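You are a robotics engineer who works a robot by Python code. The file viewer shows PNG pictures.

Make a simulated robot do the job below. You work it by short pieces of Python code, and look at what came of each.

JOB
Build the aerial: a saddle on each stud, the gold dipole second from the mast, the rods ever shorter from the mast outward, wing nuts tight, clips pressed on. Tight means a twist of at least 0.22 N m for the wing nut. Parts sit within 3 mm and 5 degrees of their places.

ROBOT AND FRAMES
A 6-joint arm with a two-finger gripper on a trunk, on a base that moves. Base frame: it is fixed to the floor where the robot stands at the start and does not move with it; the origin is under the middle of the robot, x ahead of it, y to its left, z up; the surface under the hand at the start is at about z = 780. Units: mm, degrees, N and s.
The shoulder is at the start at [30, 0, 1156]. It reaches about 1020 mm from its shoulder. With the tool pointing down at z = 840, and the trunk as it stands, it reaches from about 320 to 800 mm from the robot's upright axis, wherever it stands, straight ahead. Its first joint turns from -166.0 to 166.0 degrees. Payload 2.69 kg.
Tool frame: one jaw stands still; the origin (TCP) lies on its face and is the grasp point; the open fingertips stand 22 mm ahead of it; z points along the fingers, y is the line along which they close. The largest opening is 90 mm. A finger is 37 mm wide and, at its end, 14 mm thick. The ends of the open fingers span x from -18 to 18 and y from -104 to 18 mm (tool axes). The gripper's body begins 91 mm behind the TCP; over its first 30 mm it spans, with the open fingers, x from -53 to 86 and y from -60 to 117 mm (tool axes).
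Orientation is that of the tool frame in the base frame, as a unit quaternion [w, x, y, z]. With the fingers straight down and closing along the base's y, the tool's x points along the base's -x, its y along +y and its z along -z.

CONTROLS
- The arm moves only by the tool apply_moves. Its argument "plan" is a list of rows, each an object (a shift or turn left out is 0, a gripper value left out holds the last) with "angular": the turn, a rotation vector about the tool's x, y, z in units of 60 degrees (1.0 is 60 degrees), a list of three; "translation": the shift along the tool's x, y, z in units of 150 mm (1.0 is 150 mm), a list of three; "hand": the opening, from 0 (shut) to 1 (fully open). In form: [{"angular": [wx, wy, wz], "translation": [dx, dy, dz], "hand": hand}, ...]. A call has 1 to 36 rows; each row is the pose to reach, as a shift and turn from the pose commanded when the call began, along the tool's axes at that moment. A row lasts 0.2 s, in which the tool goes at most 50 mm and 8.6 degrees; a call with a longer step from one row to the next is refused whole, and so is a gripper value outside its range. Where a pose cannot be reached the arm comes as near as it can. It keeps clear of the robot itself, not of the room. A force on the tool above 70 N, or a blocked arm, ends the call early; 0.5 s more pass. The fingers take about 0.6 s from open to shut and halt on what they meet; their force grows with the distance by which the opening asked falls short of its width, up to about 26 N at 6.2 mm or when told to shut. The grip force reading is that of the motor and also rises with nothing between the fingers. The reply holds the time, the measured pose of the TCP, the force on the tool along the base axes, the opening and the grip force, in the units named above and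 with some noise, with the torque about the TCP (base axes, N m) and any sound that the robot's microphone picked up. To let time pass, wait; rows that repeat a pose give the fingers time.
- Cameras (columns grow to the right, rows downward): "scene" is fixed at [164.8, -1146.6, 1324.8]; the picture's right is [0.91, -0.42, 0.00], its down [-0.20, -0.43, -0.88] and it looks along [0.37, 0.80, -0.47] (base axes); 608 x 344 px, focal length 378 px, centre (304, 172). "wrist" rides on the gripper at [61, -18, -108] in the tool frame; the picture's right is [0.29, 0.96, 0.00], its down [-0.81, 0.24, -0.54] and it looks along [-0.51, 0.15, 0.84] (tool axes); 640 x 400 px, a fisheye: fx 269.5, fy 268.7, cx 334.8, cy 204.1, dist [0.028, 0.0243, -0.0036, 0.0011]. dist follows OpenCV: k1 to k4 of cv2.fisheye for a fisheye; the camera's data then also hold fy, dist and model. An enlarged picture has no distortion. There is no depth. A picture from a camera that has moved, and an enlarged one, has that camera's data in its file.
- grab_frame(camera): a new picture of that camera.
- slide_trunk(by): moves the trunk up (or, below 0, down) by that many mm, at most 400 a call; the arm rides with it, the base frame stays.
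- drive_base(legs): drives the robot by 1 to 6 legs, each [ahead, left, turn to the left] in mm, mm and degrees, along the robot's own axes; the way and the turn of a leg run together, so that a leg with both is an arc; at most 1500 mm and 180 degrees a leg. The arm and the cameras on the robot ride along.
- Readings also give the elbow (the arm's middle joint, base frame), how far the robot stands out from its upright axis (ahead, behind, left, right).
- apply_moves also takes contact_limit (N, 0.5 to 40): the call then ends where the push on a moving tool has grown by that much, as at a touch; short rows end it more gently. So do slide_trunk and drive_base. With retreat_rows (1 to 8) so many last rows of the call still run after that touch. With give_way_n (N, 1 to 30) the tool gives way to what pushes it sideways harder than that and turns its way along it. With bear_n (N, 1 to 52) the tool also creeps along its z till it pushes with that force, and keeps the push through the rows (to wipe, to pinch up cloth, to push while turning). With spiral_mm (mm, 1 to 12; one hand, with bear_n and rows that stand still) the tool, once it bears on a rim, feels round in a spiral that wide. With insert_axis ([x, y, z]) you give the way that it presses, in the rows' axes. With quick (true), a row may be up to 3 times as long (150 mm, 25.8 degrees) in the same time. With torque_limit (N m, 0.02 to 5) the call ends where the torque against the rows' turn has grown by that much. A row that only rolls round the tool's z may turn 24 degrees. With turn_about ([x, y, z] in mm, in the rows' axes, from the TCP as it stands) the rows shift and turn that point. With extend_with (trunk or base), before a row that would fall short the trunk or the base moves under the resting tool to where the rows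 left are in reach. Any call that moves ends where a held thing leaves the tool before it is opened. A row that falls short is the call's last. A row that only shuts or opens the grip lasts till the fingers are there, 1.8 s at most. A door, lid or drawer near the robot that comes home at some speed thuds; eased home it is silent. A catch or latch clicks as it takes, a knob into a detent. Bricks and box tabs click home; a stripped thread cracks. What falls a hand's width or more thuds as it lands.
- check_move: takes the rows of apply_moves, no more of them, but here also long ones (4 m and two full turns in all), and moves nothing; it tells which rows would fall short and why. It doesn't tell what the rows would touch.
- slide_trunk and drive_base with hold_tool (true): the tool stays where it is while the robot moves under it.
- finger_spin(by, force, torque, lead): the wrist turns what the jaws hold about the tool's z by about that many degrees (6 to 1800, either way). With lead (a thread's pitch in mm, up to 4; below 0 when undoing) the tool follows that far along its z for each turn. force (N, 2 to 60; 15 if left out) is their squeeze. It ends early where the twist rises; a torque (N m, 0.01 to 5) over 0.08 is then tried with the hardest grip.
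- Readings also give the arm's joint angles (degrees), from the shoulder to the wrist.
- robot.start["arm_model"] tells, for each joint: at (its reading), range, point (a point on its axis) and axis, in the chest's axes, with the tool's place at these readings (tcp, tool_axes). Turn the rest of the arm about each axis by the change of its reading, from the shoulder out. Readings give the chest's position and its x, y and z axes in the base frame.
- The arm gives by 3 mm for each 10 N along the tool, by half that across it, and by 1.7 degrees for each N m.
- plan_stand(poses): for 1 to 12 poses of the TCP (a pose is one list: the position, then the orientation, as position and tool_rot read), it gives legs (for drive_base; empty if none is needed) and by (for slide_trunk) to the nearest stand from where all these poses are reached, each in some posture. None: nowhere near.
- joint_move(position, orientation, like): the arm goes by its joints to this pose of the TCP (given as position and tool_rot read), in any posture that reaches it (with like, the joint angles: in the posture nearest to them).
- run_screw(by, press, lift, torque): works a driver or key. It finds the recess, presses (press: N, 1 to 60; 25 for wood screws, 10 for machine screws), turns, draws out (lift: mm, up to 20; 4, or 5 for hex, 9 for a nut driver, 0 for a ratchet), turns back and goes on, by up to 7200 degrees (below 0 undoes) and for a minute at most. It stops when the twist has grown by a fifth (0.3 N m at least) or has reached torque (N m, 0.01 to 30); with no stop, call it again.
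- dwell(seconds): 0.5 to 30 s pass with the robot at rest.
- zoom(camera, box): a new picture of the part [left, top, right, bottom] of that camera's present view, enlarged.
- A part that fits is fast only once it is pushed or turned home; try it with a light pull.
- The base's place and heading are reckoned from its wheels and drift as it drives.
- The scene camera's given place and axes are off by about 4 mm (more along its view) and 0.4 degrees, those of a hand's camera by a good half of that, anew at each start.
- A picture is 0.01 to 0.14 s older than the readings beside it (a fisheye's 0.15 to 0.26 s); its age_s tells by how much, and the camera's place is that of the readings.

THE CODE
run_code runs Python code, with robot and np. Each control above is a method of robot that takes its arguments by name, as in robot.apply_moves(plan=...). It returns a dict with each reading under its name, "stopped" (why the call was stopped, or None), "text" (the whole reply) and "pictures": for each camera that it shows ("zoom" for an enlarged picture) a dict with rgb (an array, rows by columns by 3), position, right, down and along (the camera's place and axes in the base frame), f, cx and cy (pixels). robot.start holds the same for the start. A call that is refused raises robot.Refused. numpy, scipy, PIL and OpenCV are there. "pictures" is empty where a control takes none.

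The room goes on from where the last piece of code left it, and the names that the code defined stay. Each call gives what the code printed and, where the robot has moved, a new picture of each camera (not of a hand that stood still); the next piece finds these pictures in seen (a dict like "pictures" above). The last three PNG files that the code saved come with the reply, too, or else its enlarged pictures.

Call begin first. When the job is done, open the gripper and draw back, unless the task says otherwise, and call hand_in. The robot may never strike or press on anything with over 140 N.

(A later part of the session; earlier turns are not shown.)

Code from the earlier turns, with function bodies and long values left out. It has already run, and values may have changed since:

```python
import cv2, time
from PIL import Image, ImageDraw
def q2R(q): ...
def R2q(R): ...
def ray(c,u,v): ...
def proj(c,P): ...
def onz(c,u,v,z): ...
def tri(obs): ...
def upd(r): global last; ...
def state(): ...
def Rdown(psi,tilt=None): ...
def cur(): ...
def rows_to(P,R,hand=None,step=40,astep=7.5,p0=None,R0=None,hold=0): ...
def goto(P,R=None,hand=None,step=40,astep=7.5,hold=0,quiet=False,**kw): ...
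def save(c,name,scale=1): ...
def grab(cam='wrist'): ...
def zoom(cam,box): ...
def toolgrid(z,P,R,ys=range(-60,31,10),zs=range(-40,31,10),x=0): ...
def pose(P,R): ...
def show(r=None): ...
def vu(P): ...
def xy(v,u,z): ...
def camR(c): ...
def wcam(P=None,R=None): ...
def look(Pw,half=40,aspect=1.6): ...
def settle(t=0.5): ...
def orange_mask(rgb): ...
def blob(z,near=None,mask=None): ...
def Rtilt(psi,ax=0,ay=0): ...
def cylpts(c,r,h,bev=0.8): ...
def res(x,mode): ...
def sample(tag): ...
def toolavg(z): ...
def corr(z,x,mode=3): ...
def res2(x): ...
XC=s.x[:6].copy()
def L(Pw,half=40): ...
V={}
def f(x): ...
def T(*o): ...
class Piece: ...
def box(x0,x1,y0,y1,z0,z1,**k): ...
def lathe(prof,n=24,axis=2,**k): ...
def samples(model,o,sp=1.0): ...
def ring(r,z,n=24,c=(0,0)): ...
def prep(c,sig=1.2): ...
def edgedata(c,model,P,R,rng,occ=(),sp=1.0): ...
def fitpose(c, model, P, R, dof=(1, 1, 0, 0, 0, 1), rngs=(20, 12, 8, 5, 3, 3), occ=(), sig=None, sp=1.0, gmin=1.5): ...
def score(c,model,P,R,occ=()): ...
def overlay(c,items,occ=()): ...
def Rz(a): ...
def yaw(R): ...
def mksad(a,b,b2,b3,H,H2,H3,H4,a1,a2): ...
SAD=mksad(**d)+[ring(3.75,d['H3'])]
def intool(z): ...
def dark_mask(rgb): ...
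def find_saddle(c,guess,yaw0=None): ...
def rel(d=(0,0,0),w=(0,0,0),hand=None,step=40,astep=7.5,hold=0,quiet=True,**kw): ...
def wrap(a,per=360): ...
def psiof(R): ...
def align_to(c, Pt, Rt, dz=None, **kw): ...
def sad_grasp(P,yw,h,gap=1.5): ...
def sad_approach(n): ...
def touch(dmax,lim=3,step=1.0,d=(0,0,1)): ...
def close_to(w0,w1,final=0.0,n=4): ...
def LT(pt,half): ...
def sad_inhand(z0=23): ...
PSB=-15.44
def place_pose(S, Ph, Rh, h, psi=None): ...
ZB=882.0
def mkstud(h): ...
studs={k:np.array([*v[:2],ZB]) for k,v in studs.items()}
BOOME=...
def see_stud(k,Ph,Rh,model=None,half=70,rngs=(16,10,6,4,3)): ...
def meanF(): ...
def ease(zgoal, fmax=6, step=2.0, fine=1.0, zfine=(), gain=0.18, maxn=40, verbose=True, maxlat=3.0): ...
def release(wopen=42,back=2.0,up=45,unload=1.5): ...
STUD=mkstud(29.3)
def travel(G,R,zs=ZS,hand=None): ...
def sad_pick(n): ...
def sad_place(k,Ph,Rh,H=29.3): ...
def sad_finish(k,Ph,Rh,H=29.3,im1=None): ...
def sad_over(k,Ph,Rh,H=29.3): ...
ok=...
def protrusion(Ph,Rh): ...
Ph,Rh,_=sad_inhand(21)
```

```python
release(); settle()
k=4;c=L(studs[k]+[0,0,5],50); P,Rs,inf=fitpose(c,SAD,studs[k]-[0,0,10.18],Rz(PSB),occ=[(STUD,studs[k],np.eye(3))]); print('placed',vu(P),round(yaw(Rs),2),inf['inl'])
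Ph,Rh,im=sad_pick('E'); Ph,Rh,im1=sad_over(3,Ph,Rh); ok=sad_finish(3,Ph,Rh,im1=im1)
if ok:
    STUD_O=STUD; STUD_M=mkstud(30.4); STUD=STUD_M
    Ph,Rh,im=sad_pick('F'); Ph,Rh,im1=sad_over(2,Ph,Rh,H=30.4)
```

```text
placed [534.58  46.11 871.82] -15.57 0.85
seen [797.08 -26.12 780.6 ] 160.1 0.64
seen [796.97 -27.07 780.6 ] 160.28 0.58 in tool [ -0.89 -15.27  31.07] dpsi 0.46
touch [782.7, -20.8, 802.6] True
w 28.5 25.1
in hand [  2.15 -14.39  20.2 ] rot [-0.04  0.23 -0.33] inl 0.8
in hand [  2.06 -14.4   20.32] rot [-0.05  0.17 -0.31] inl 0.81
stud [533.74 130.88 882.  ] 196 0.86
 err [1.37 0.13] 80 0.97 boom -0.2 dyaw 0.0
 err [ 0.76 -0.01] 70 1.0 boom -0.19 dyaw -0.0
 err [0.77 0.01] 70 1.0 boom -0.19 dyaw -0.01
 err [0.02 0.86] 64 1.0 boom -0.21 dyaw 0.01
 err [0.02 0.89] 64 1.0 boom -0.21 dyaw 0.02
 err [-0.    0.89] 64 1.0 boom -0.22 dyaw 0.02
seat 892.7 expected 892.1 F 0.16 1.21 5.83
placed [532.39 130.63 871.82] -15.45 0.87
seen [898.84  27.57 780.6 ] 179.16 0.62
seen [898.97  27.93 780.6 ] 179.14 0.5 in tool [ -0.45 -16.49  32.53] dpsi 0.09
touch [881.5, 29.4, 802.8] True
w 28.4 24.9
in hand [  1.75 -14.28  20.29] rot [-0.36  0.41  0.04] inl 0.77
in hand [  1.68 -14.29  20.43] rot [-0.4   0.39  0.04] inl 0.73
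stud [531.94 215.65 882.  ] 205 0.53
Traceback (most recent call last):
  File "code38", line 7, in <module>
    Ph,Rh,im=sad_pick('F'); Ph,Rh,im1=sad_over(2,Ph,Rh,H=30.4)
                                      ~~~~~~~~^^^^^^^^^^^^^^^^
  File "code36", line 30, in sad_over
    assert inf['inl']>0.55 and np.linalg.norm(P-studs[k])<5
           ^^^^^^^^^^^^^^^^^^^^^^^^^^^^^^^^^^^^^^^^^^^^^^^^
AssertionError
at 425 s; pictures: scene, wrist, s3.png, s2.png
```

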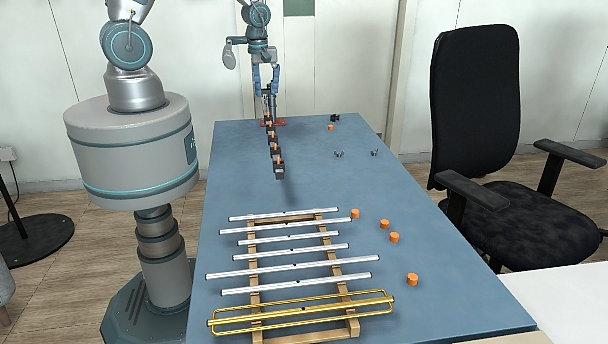

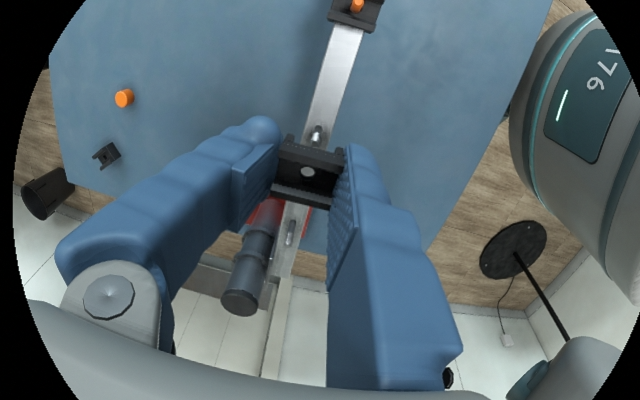

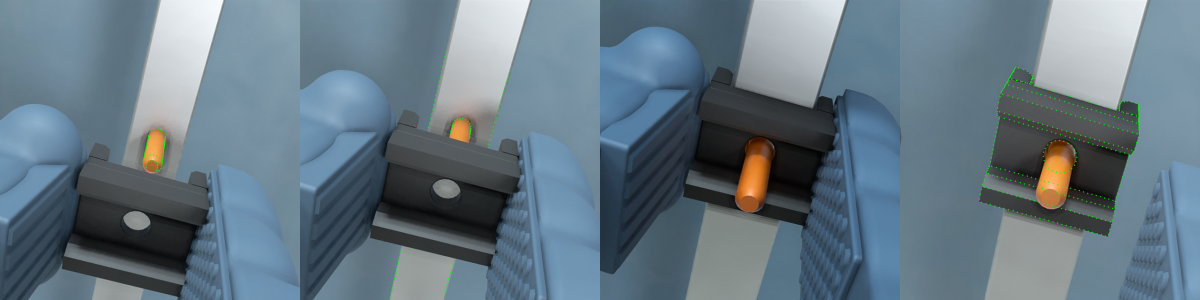

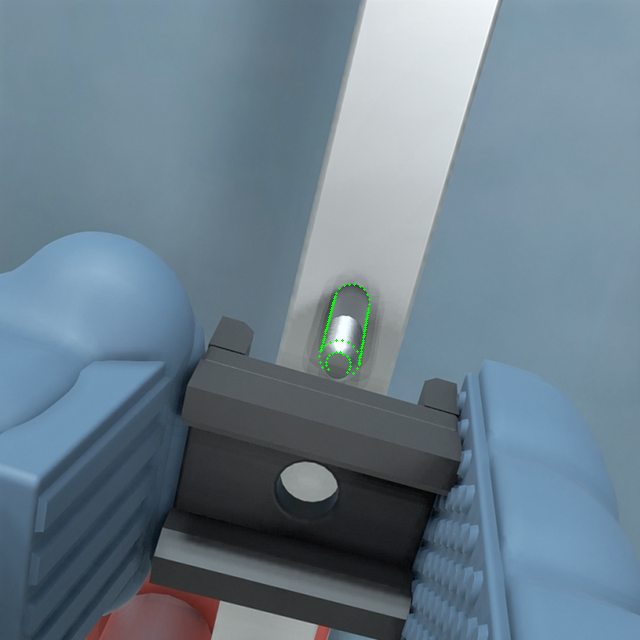

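```python
def sad_over2(k,H):
    Ph,Rh,im0=sad_inhand(21)
    c,P,inf,occ=see_stud(k,Ph,Rh,rngs=(18,12,8,5,3)); print('stud',vu(P),inf['n'],inf['inl'])
    im1=overlay(c,[(STUD,P,np.eye(3))],occ); Image.fromarray(im1).save('s%d.png'%k)
    assert inf['inl']>0.4 and np.linalg.norm(P-studs[k])<3
    studs[k]=P
    G,R=place_pose(P,Ph,Rh,H+4); align_to(c,G,R,step=10); settle()
    return Ph,Rh,im1
Ph,Rh,im1=sad_over2(2,30.4)
ok=sad_finish(2,Ph,Rh,H=30.4,im1=im1)
```

```text
in hand [  1.7  -14.28  20.41] rot [-0.43  0.41  0.02] inl 0.75
stud [531.94 215.65 882.  ] 205 0.53
 err [-0.06 -0.85] 64 0.97 boom -0.19 dyaw 0.08
 err [-0.67 -0.25] 60 0.95 boom -0.2 dyaw 0.09
 err [-0.66 -0.24] 60 0.95 boom -0.2 dyaw 0.09
seat 892.5 expected 892.2 F -0.02 1.1 6.39
placed [532.47 215.25 871.82] -15.39 0.74
at 459 s; pictures: scene, wrist, s2.png
```

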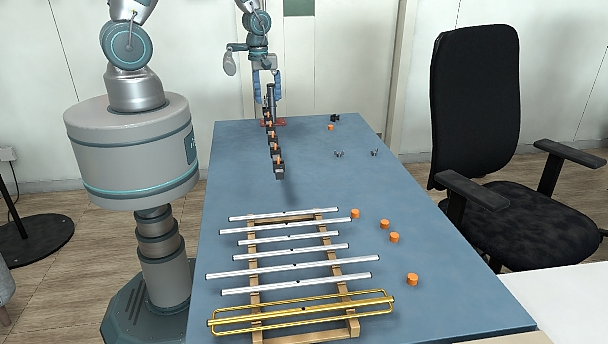

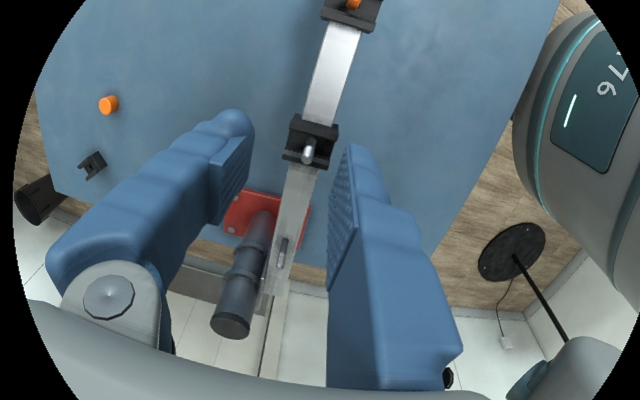

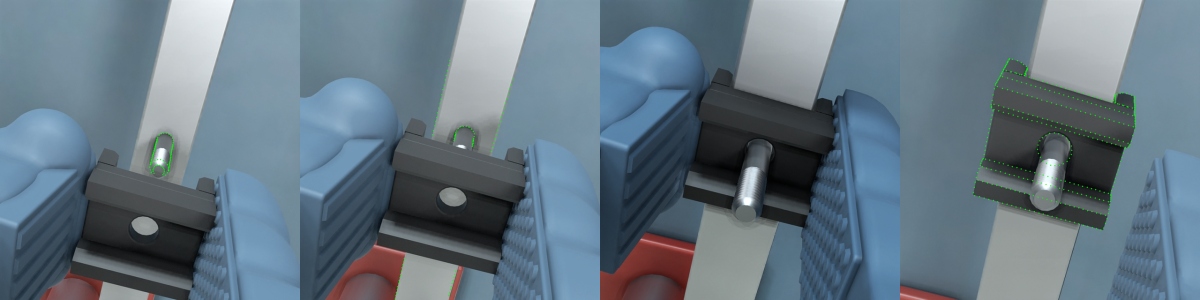

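```python
studs[1]=xy(531.6,300.8,ZB)
Ph,Rh,im=sad_pick('G')
G,R=place_pose(studs[1],Ph,Rh,30.4+25); travel(G,R,zs=1000); goto(G,R,quiet=True); settle()
Ph,Rh,im1=sad_over2(1,30.4)
ok=sad_finish(1,Ph,Rh,H=30.4,im1=im1)
goto(cur()[0]+[0,0,80],quiet=True)
save(zoom('scene',[235,85,335,185]),'a.png')
```

```text
seen [874.04 113.99 780.6 ] 22.96 0.62
seen [874.41 114.41 780.6 ] 23.02 0.56 in tool [ -0.33 -16.02  31.59] dpsi 0.19
touch [856.4, 109.6, 802.2] True
w 28.5 25.6
in hand [  1.48 -14.37  21.78] rot [-0.33  0.17  0.03] inl 0.77
in hand [  1.51 -14.29  21.79] rot [-0.53  0.26 -0.03] inl 0.75
stud [530.84 301.01 882.  ] 212 0.62
 err [-0.53 -0.24] 57 0.96 boom -0.16 dyaw 0.25
seat 894.1 expected 893.6 F -0.56 -0.74 6.61
placed [532.08 301.01 871.82] -15.47 0.79
at 512 s; pictures: scene, wrist, s1.png, a.png
```

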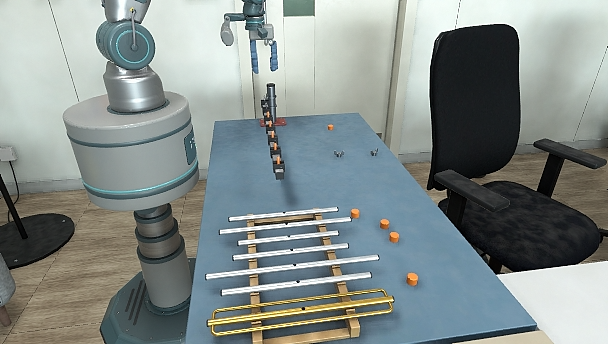

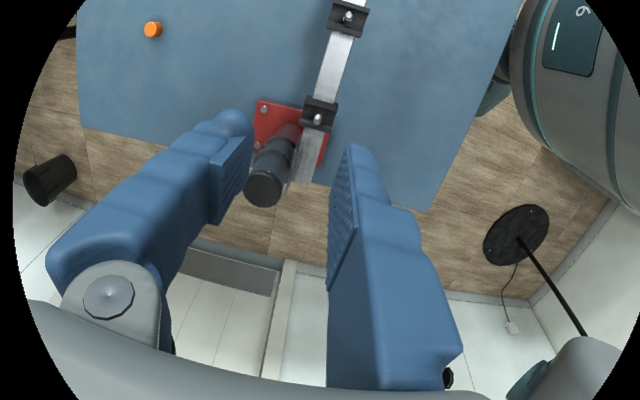

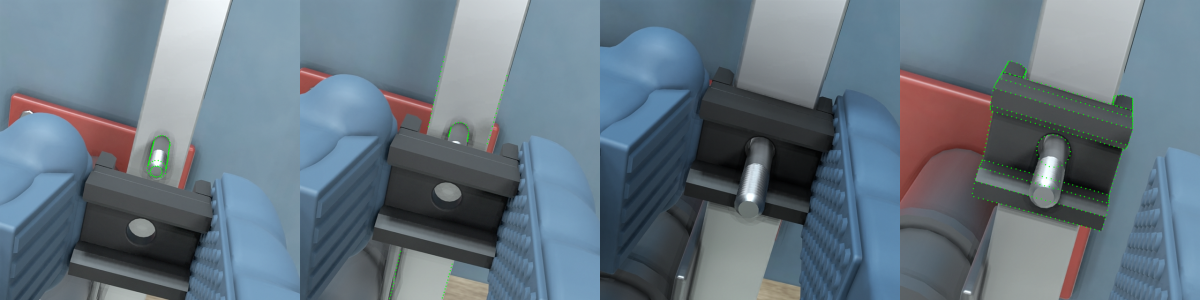

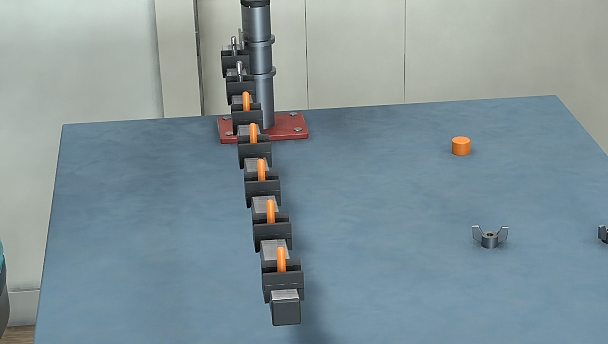

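```python
goto(xy(580,0,1060),Rdown(PSB),hand=1.0,quiet=True)
r=upd(robot.drive_base(legs=[[0,-220,0]])); show(); print(r['robot x, y, heading'], vu([*r['robot x, y, heading'][:2],0]))
goto(xy(570,-430,1050),Rdown(PSB),quiet=True); settle(); show()
V[10]=corr(dict(zoom('wrist',[120,0,420,220]),P=cur()[0],R=cur()[1]),XC); save(V[10],'a.png',1.5)
```

```text
t 517.5 pos [495.4, -362.1, 1058.5] psi -15.51 z [-2.  2.] F [1.1, -0.5, -0.7] M [-0.02, 0.02, -0.03] w 90.3 gf 0.1 stop None
[78.5, -161.8, -15.6] [ 119.59 -134.31    0.  ]
t 519.8 pos [431.9, -570.9, 1049.7] psi -15.52 z [-1.  4.] F [0.1, 0.6, -0.4] M [-0.01, 0.02, 0.02] w 90.3 gf 0.0 stop None
   | mean force: [-0.03, -0.03, -0.09]
at 520 s; pictures: scene, wrist, a.png
```

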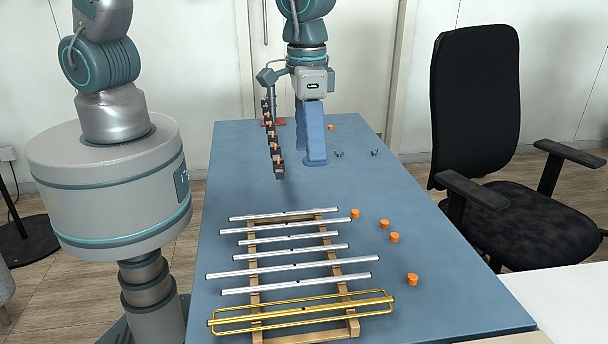

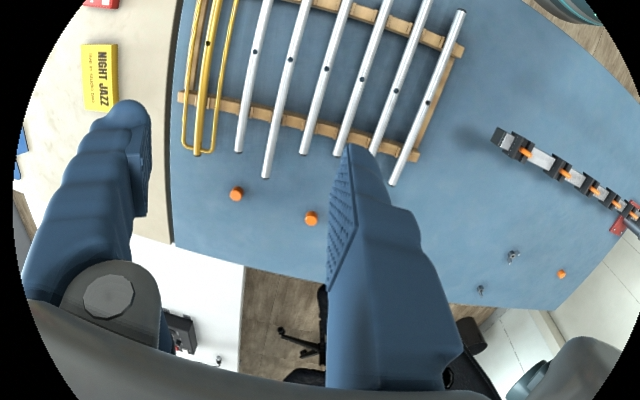

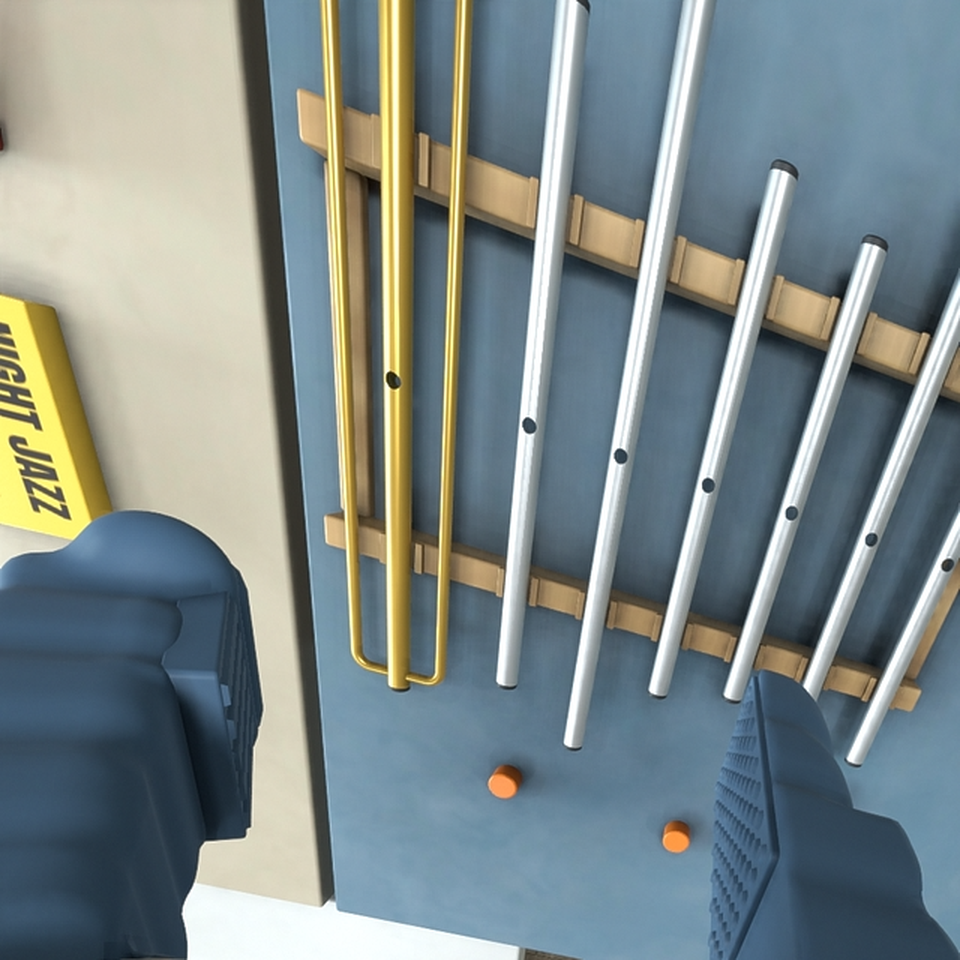

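```python
def ZW(box): return corr(dict(zoom('wrist',box),P=cur()[0],R=cur()[1]),XC)
R=Rtilt(PSB,0,-18)
goto(xy(500,-420,1060),R,quiet=True); settle(); show()
V[11]=ZW([140,0,440,260]); save(V[11],'a.png',1.5)
goto(xy(520,-570,900),Rdown(PSB),quiet=True); settle(); show()
V[12]=L(xy(540,-608,812),75); save(V[12],'b.png',1.5)
save(zoom('scene',[200,270,400,344]),'c.png',1.5)
```

```text
t 522.1 pos [368.3, -540.6, 1059.6] psi -15.39 z [302. -85.] F [0.9, -0.7, -0.5] M [0.03, 0.02, -0.01] w 90.3 gf 0.1 stop None
   | mean force: [0.11, 0.02, 0.26]
t 524.9 pos [344.9, -689.8, 900.4] psi -15.40 z [-6.  1.] F [0.7, -0.1, -0.3] M [0.02, 0.03, 0.01] w 90.3 gf 0.2 stop None
   | mean force: [0.05, -0.16, -0.38]
at 525 s; pictures: scene, wrist, a.png, b.png, c.png
```

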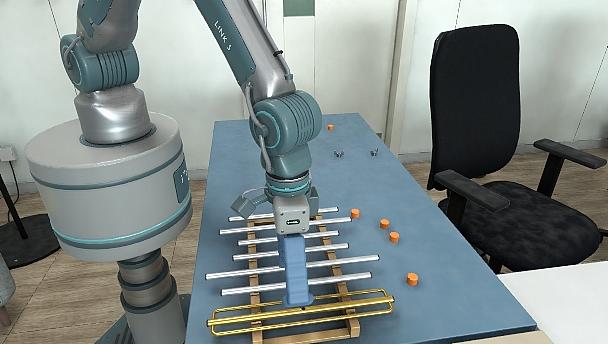

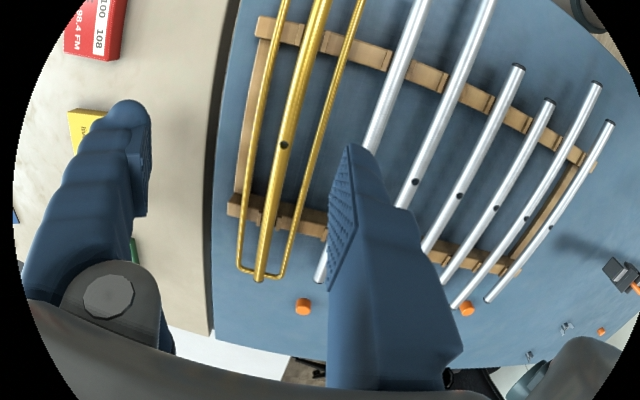

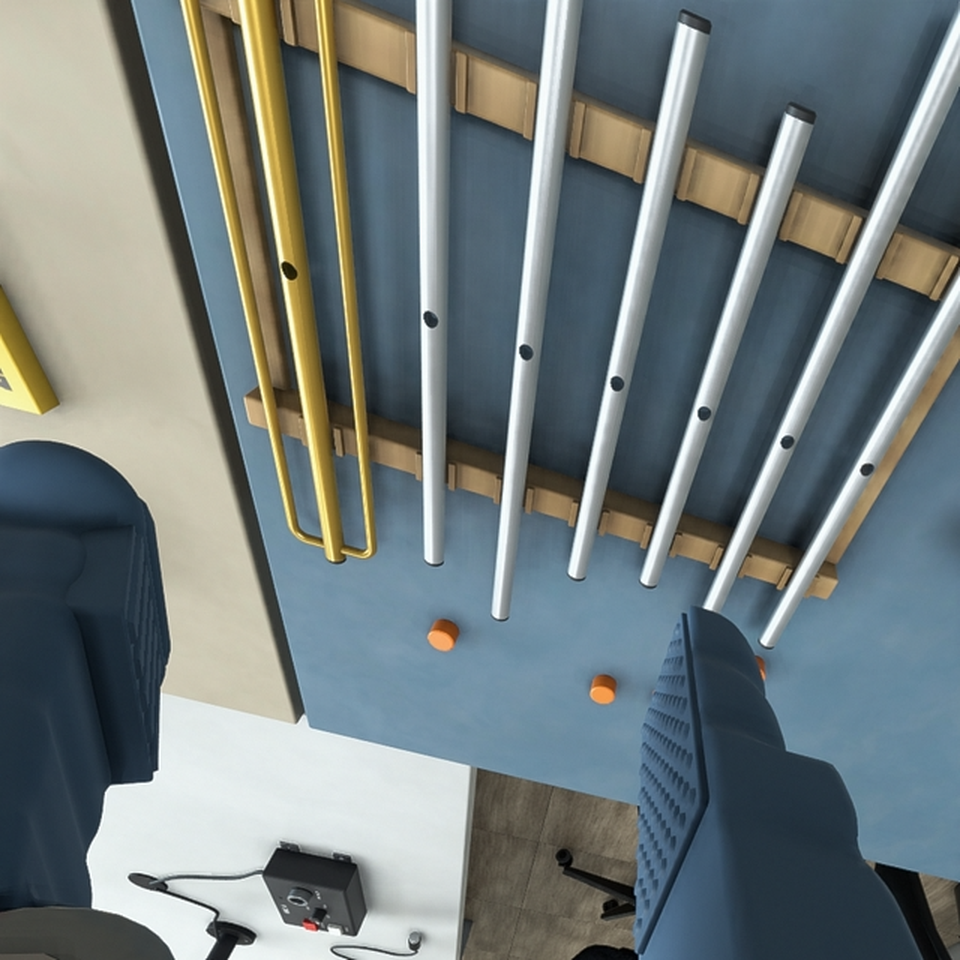

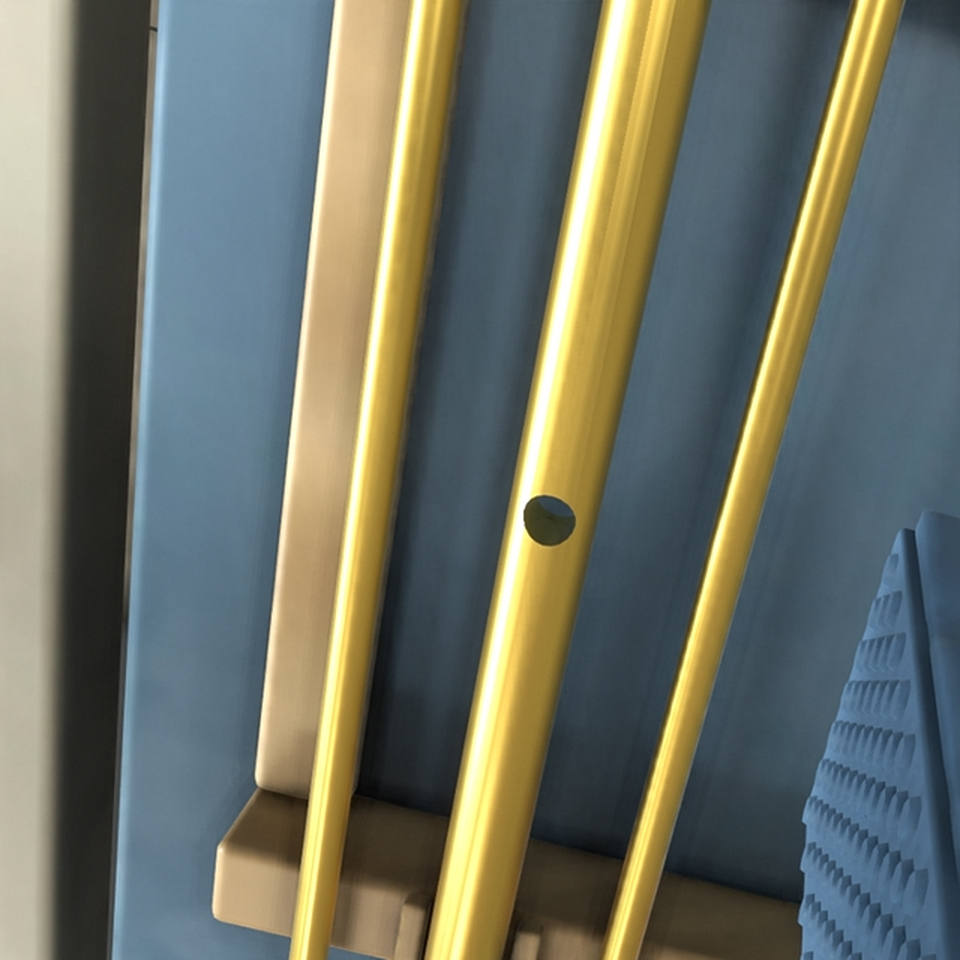

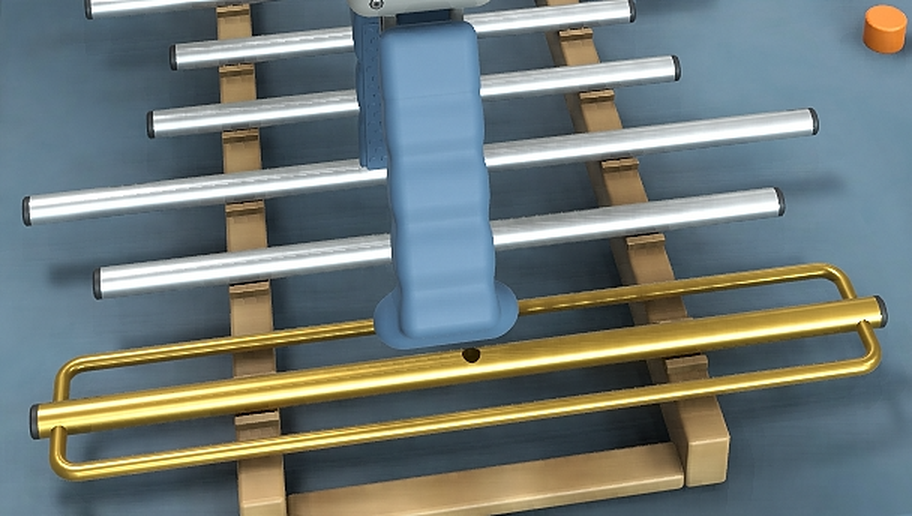

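```python
h10=dict(g=(393,380),r6=(529,425),r5=(621,456),r4=(708,485),r3=(791,513),r2=(871,540),r1=(947,565))
h11=dict(g=(290,271),r6=(430,319),r5=(526,352),r4=(617,383),r3=(704,413),r2=(787,442),r1=(866,469))
ZS3=zoom('scene',[190,195,440,344])
hs=dict(r1=(233,40.5),r2=(238,66.5),r3=(243.5,95.5),r4=(250,127),r5=(257,161),r6=(264.5,200),g=(277,262.5))
ends=dict(r1=((104,57),(357,33)),r2=((82,86),(388,56)),r3=((125,111),(359,87)),r4=((113,146),(383,117)),r5=((50,189),(452,144)),r6=((85,227),(436,184)),g=((54,296),(487,240)))
for n in h10:
    o=[(V[10],*np.array(h10[n])/1.5),(V[11],*np.array(h11[n])/1.5)]
    P,rr=tri(o); P2,rr2=tri(o+[(ZS3,*hs[n])]); print(n,vu(P),rr,vu(P2),rr2)
print('gold',T((10,393,380),(11,290,271),(12,549,520)))
for zc in(808,812):
    print({n:round(float(np.linalg.norm(onz(ZS3,*e[0],zc)-onz(ZS3,*e[1],zc))),1) for n,e in ends.items()})
far=dict(g=(400,690),r6=(507,687),r5=(573,749),r4=(658,697),r3=(733,701),r1=(853,767))
print({n:round(2*float(np.linalg.norm((onz(V[10],*np.array(far[n])/1.5,809)-onz(V[10],*np.array(h10[n])/1.5,814))[:2])),1) for n in far})
for n,(u,v) in dict(wl0=(371,400),wl1=(409,400),cl=(533,400),cr=(621,400),wr0=(750,400),wr1=(787,400),hl=(524,518),hr=(575,523)).items(): print(n,vu(onz(V[12],u/1.5,v/1.5,809)))
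```

```text
g [ 537.46 -607.67  813.74] [0.04 0.04] [ 538.28 -607.79  813.55] [0.82 0.7  1.5 ]
r6 [ 536.78 -543.78  814.24] [0.3 0.3] [ 537.78 -543.94  813.68] [0.97 0.85 1.7 ]
r5 [ 536.61 -497.86  813.81] [0.32 0.32] [ 537.68 -497.9   813.42] [1.04 0.98 1.88]
r4 [ 536.32 -452.17  813.41] [0.32 0.32] [ 537.49 -452.16  812.42] [1.11 0.88 1.84]
r3 [ 536.18 -406.32  813.01] [0.28 0.28] [ 537.26 -406.17  812.19] [1.02 0.83 1.72]
r2 [ 535.96 -360.32  813.38] [0.45 0.45] [ 537.18 -359.95  812.25] [1.16 0.96 1.87]
r1 [ 535.45 -314.83  813.77] [0.58 0.58] [ 536.95 -314.04  812.  ] [1.42 1.08 2.14]
gold (array([ 536.32, -604.5 ,  819.83]), array([0.79, 1.12, 0.66]))
{'r1': 263.0, 'r2': 304.4, 'r3': 222.5, 'r4': 244.2, 'r5': 345.4, 'r6': 286.1, 'g': 325.5}
{'r1': 261.0, 'r2': 302.0, 'r3': 220.8, 'r4': 242.3, 'r5': 342.8, 'r6': 283.9, 'g': 323.0}
{'g': 328.1, 'r6': 286.7, 'r5': 349.8, 'r4': 246.3, 'r3': 224.5, 'r1': 270.1}
wl0 [ 531.61 -630.99  809.  ]
wl1 [ 530.11 -626.12  809.  ]
cl [ 525.25 -610.22  809.  ]
cr [ 521.79 -598.93  809.  ]
wr0 [ 516.73 -582.39  809.  ]
wr1 [ 515.27 -577.64  809.  ]
hl [ 541.78 -608.33  809.  ]
hr [ 540.4  -601.36  809.  ]
at 525 s; pictures: 704_zoom.png
```

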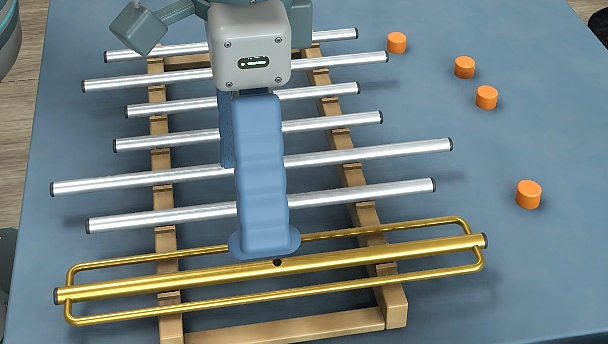

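```python
goto(xy(560,-560,880),Rdown(PSB),quiet=True); settle(); V[13]=L(xy(590,-625,800),80); save(V[13],'a.png',1.5)
goto(xy(640,-560,880),Rdown(PSB),quiet=True); settle(); V[14]=L(xy(590,-625,800),80); save(V[14],'b.png',1.5)
```

```text
Traceback (most recent call last):
  File "code44", line 3, in <module>
    goto(xy(640,-560,880),Rdown(PSB),quiet=True); settle(); V[14]=L(xy(590,-625,800),80); save(V[14],'b.png',1.5)
                                                                  ~^^^^^^^^^^^^^^^^^^^^^
  File "code17", line 3, in L
    return corr(look(Pw,half,1.0),XC)
                ~~~~^^^^^^^^^^^^^
  File "code12", line 10, in look
    z=zoom('wrist',[p[0]-half*aspect,p[1]-half,p[0]+half*aspect,p[1]+half])
  File "code6", line 5, in zoom
    return robot.zoom(camera=cam,box=[float(b) for b in box])['pictures']['zoom']
           ~~~~~~~~~~^^^^^^^^^^^^^^^^^^^^^^^^^^^^^^^^^^^^^^^^
Refused: -31.267809919279983 is not a number from 0 to 400
at 528 s; pictures: scene, wrist, a.png
```

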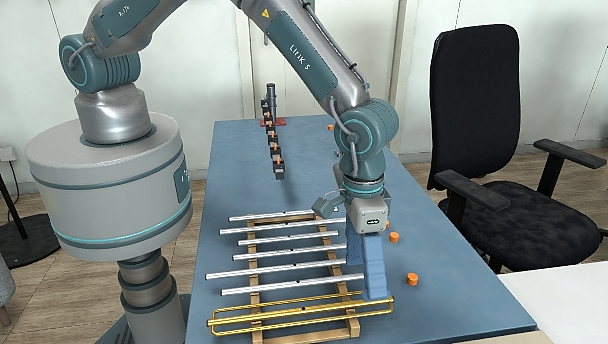

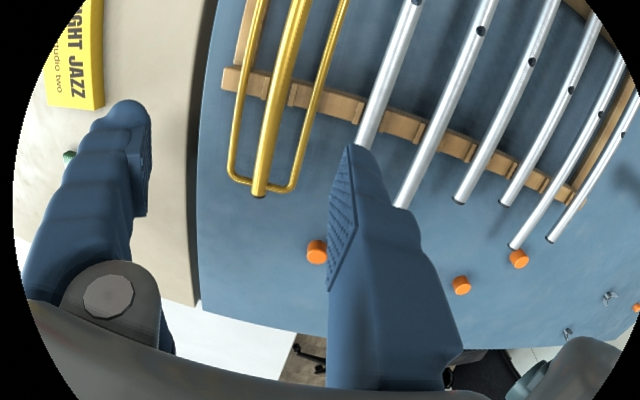

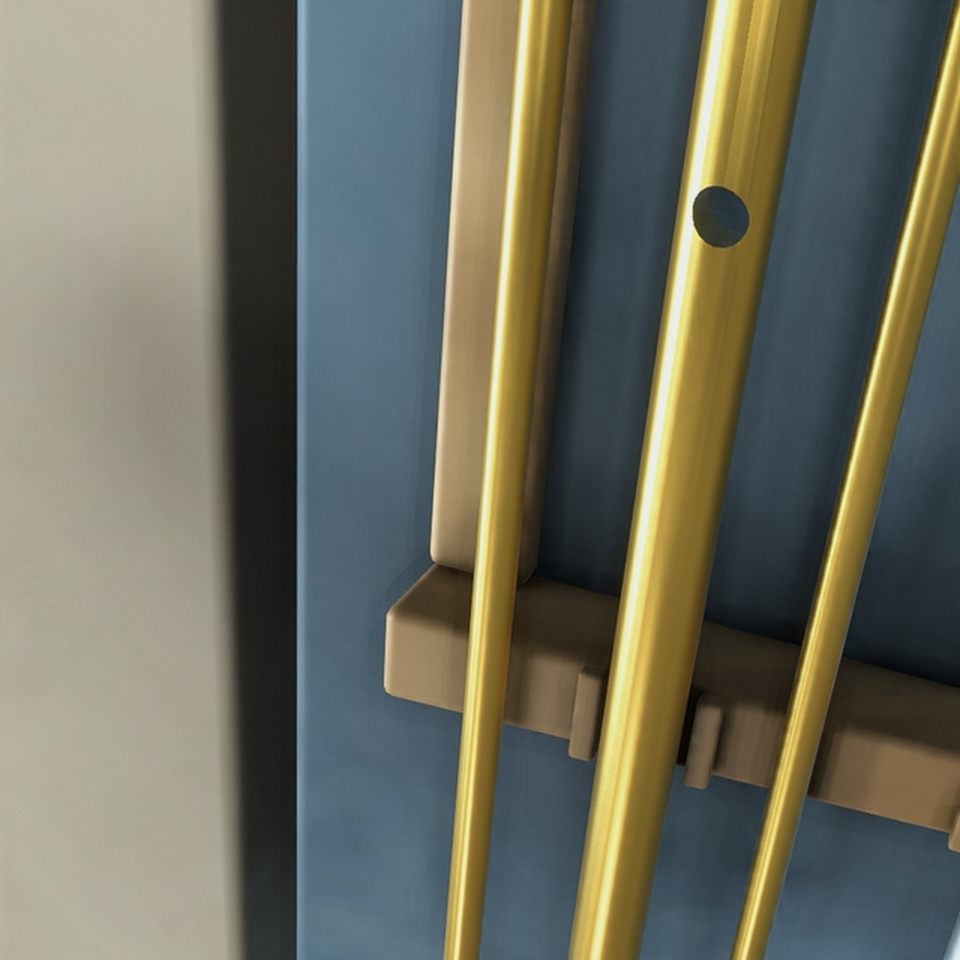

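```python
def look(Pw,half=40,aspect=1.0):
    p=proj(wcam(),Pw)[0]; p=np.clip(p,[half,half],[640-half,400-half])
    z=dict(zoom('wrist',[p[0]-half,p[1]-half,p[0]+half,p[1]+half])); z['P'],z['R']=cur(); return z
V[14]=L(xy(590,-625,800),80); save(V[14],'b.png',1.5)
for n,(u,v,z) in dict(rail_near=(388,614,802.5),rail_far=(385,690,802.5),bar_l=(432,558,790),bar_r=(520,560,790),hole=(720,217,814)).items(): print(n,vu(onz(V[13],u/1.5,v/1.5,z)))
```

```text
rail_near [ 612.33 -648.34  802.5 ]
rail_far [ 626.55 -648.21  802.5 ]
bar_l [ 607.25 -646.47  790.  ]
bar_r [ 603.35 -632.56  790.  ]
hole [ 536.79 -606.48  814.  ]
at 528 s; pictures: b.png
```

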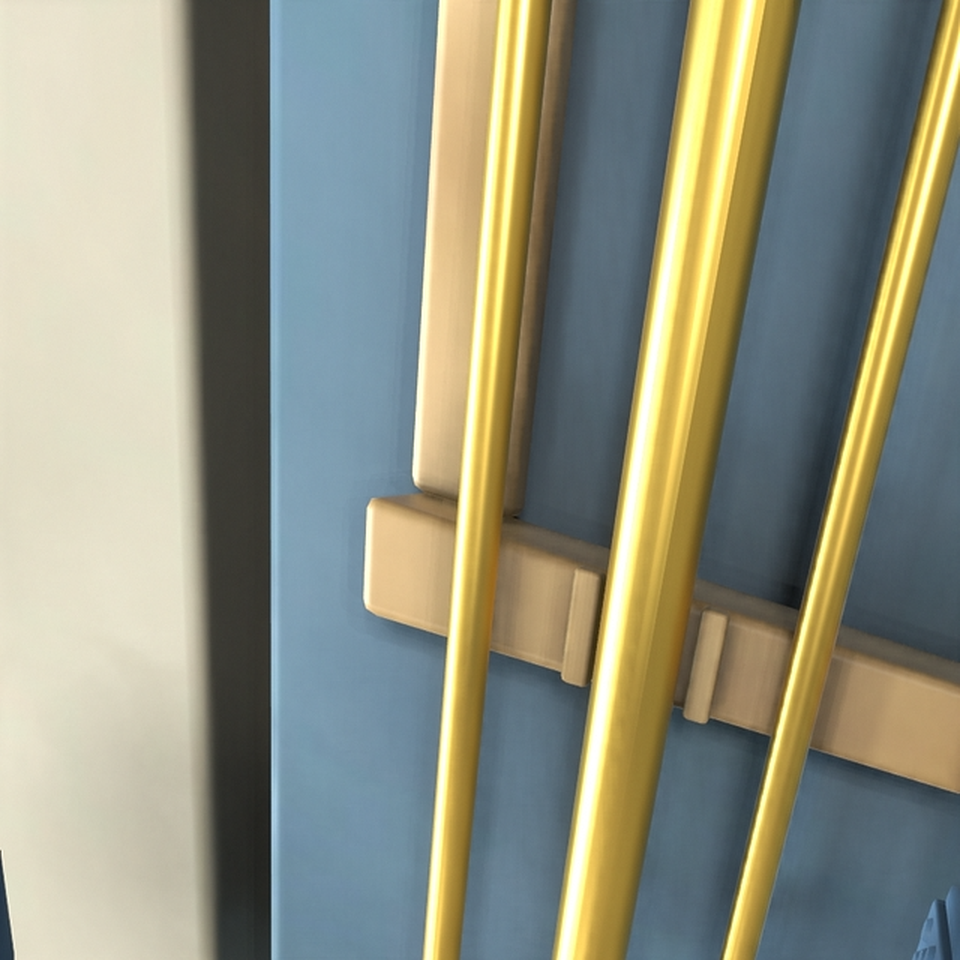

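```python
print(T((13,432,558),(14,414,480)),T((13,388,614),(14,369,503)),T((13,385,690),(14,365,607)))
class Cyl:
    # cylinder along x; silhouette lines only
    def __init__(s,r,x0,x1,y=0,z=0): s.r,s.x0,s.x1,s.y,s.z=r,x0,x1,y,z
    def lines(s,o,sp):
        d=np.array([o[1]-s.y,o[2]-s.z]); D=np.linalg.norm(d); a=np.arctan2(d[1],d[0]); b=np.arccos(s.r/D); xs=np.arange(s.x0,s.x1,sp*2)
        Ps=np.vstack([np.stack([xs,0*xs+s.y+s.r*np.cos(a+sg*b),0*xs+s.z+s.r*np.sin(a+sg*b)],1) for sg in(1,-1)])
        return Ps,np.tile([1.,0,0],(len(Ps),1))
def rim(rh,r,sg=1,n=48):
    t=np.linspace(0,2*np.pi,n,endpoint=False); f=lambda t:np.stack([rh*np.cos(t),rh*np.sin(t),sg*np.sqrt(r*r-(rh*np.sin(t))**2)],1)
    Tn=f(t+1e-3)-f(t); return f(t),Tn/np.linalg.norm(Tn,axis=1)[:,None]
_samples=samples
def samples(model,o,sp=1.0):
    return _samples([m.lines(o,sp) if isinstance(m,Cyl) else m for m in model],o,sp)
def mkrod(x0=-60,x1=60,rh=3.6,r=6): return [Cyl(r,x0,x1),rim(rh,r,n=80)]
def mkdip(x0=-60,x1=60,rh=3.6,r=6,yw=24,rw=2.5): return mkrod(x0,x1,rh,r)+[Cyl(rw,x0,x1,yw),Cyl(rw,x0,x1,-yw)]
ims=[]
for k in(12,13):
  for yw,rw,r_ in[(24,2.5,6)]:
    D=mkdip(yw=yw,rw=rw,r=r_)
    P0=onz(V[k],*{12:(549/1.5,520/1.5),13:(720/1.5,217/1.5)}[k],814)-[0,0,5.5]
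    P,R,inf=fitpose(V[k],D,P0,Rz(PSB),dof=(1,1,1,0,0,1),rngs=(8,6,4,3)); print(vu(P),yaw(R),inf)
    P,R,inf=fitpose(V[k],D,P,R,dof=(1,1,1,1,1,1),rngs=(4,3,3)); print(vu(P),yaw(R),inf)
  ims.append(overlay(V[k],[(D,P,R)]))
Image.fromarray(np.hstack(ims)).save('a.png')
```

```text
(array([ 605.5 , -645.3 ,  793.25]), array([0.07, 0.07])) (array([ 608.  , -645.53,  809.73]), array([0.13, 0.13])) (array([ 621.88, -645.53,  809.39]), array([0.12, 0.12]))
[ 537.58 -603.49  812.36] -15.35843063492931 {'n': 434, 'inl': 0.69, 'x': array([-1.15,  1.37,  3.86,  0.  ,  0.  ,  0.08])}
[ 537.03 -603.57  813.99] -15.354823254391134 {'n': 433, 'inl': 0.65, 'x': array([-0.55,  0.08,  1.63,  3.7 , -1.33,  0.01])}
[ 535.33 -605.21  816.21] -15.362404884757147 {'n': 314, 'inl': 0.68, 'x': array([-1.06,  1.62,  7.71,  0.  ,  0.  ,  0.08])}
[ 535.41 -605.22  816.08] -15.303774623933666 {'n': 314, 'inl': 0.68, 'x': array([ 0.07, -0.03, -0.12, -0.05, -0.53,  0.06])}
at 528 s; pictures: a.png
```

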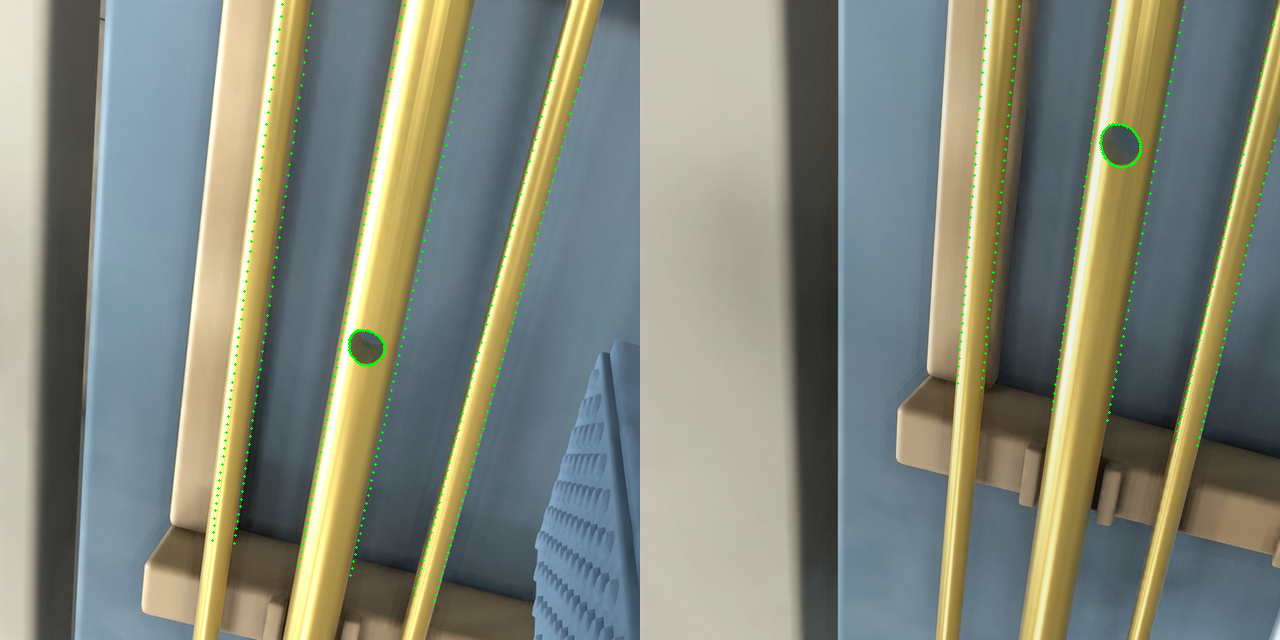

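```python
print(T((12,549,520),(13,720,217)), T((12,549,520),(13,720,217),(10,393,380),(11,290,271)))
def goldruns(c,row,zc):
    f=cv2.GaussianBlur(c['rgb'].astype(np.float32),(0,0),0.8)[row]; m=((f[:,1]-f[:,2])>0.33*f[:,1])|(f.min(1)>215)|((f[:,0]>200)&(f[:,1]>190))
    e=np.nonzero(np.diff(m.astype(int)))[0]+1.0
    return [round(float((onz(c,u,row+.5,zc))@np.array([-np.sin(np.radians(-15.35)),np.cos(np.radians(-15.35)),0])),2) for u in e]
for k,rows in[(12,(100,250,450)),(13,(60,250,600)),(14,(100,250,550))]:
    for row in rows: 
        g=np.array(goldruns(V[k],row,815)); print(k,row,g[-6:]-g[-6:].mean() if len(g)>=6 else g,len(g))
```

```text
(array([ 533.66, -603.75,  828.23]), array([0.53, 0.53])) (array([ 536.28, -604.94,  819.28]), array([1.13, 0.91, 0.8 , 0.87]))
12 100 [-27.1  -21.08  -5.79   5.73  21.37  26.88] 9
12 250 [-27.29 -20.99  -5.78   5.72  21.49  26.87] 8
12 450 [-27.09 -21.08  -5.74   5.66  21.42  26.81] 8
13 60 [-22.8  -17.47  -9.91   3.84  15.35  30.99] 7
13 250 [-27.38 -19.9   -6.08   5.63  21.18  26.56] 8
13 600 [-26.67 -21.29  -5.63   5.39  21.54  26.67] 6
14 100 [-27.1  -20.79  -5.77   5.66  21.35  26.64] 9
14 250 [-27.04 -20.9   -5.83   5.7   21.33  26.72] 9
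14 550 [-26.82 -21.14  -5.71   5.64  21.29  26.74] 7
at 528 s; pictures: none, as the robot has not moved
```

```python
HG=xy(536.5,-605,818)
def holeblob(c,near):
    f=cv2.GaussianBlur(c['rgb'].astype(np.float32),(0,0),1.0); m=(f[...,0]<95).astype(np.uint8)
    n,lab,st,ce=cv2.connectedComponentsWithStats(m); ids=[i for i in range(1,n) if 300<st[i,4]<15000 and 0.4<st[i,2]/st[i,3]<2.5]
    i=min(ids,key=lambda i:np.linalg.norm(ce[i]-near)); return ce[i]+0.5
ob=[];ims=[]
for psi,off in[(PSB,(-40,-25,70)),(PSB,(50,-25,70)),(-100,(-30,-30,70)),(40,(-30,-30,70)),(-150,(-30,-30,70))]:
    R=Rdown(psi); goto(HG-R@np.array(off,float),R,quiet=True); settle()
    c=L(HG,35); uv=holeblob(c,np.array([320,320])); ob.append((c,*uv)); im=c['rgb'].copy(); cv2.circle(im,tuple(int(x) for x in uv),4,(0,255,0),-1); ims.append(cv2.resize(im,(280,280)))
Image.fromarray(np.hstack(ims)).save('a.png')
P,rr=tri(ob); print(vu(P),rr)
goto(xy(560,-560,920),Rdown(PSB),quiet=True)
```

```text
[ 537.63 -605.16  817.04] [0.71 1.25 0.37 0.44 0.72]
at 547 s; pictures: scene, wrist, a.png
```

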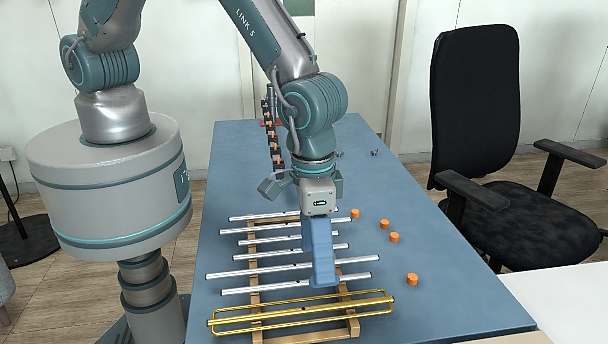

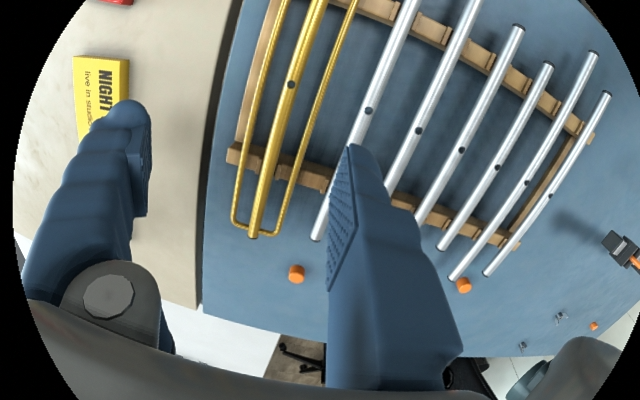

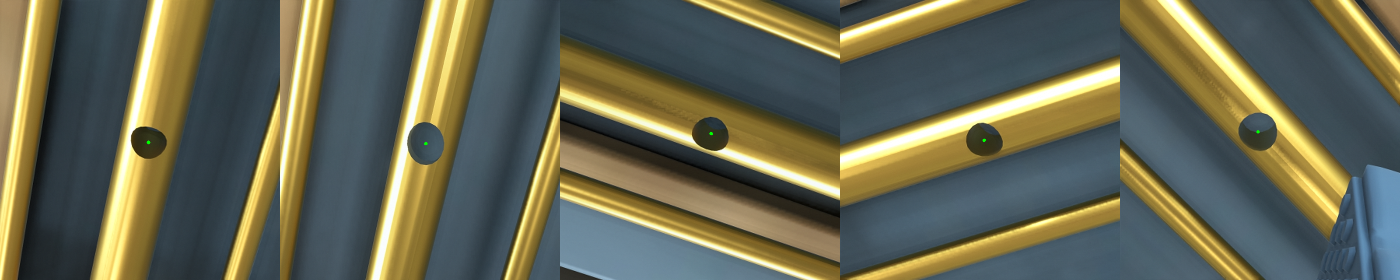

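```python
ZR=811.6; XO=45
DIP=mkdip(yw=24.45,rw=2.85,r=5.9,rh=3.6)
def rod_grasp(P,yw,half,h,gap,zt):
    R=Rdown(yw); return np.array([P[0],P[1],ZR+zt+h])-R[:,0]*XO+R[:,1]*(half+gap),R
def see_rod(model,P,yw,half=60,rngs=(14,10,6,4,3)):
    c=L(P+Rz(yw)@[12,0,0],half); Pn,R,inf=fitpose(c,model,[P[0],P[1],ZR],Rz(yw),rngs=rngs); return c,Pn,yaw(R),inf
Pg=xy(537.6,-605.2,ZR); yw=-15.35
G,R=rod_grasp(Pg,yw,27.3,40,2,1.5); goto(G,R,hand=64/90,quiet=True); settle()
c,Pg,yw,inf=see_rod(DIP,Pg,yw); print(vu(Pg),yw,inf['inl'],c['Rt'].T@(Pg-c['Pt']))
assert inf['inl']>0.5
G,R=rod_grasp(Pg,yw,27.3,22,2,1.5); align_to(c,G,R,step=10); settle()
c,Pg,yw,inf=see_rod(DIP,Pg,yw,half=80); print(vu(Pg),yw,inf['inl'],c['Rt'].T@(Pg-c['Pt']),psiof(c['Rt']))
Image.fromarray(overlay(c,[(DIP,Pg,Rz(yw))])).save('a.png')
```

```text
[ 536.56 -605.65  811.6 ] -15.264656889985845 0.68 [ 44.03 -28.14  40.56]
[ 536.28 -606.14  811.6 ] -15.477329432273223 0.85 [ 45.37 -29.2   23.26] -15.494005795021893
at 550 s; pictures: scene, wrist, a.png
```

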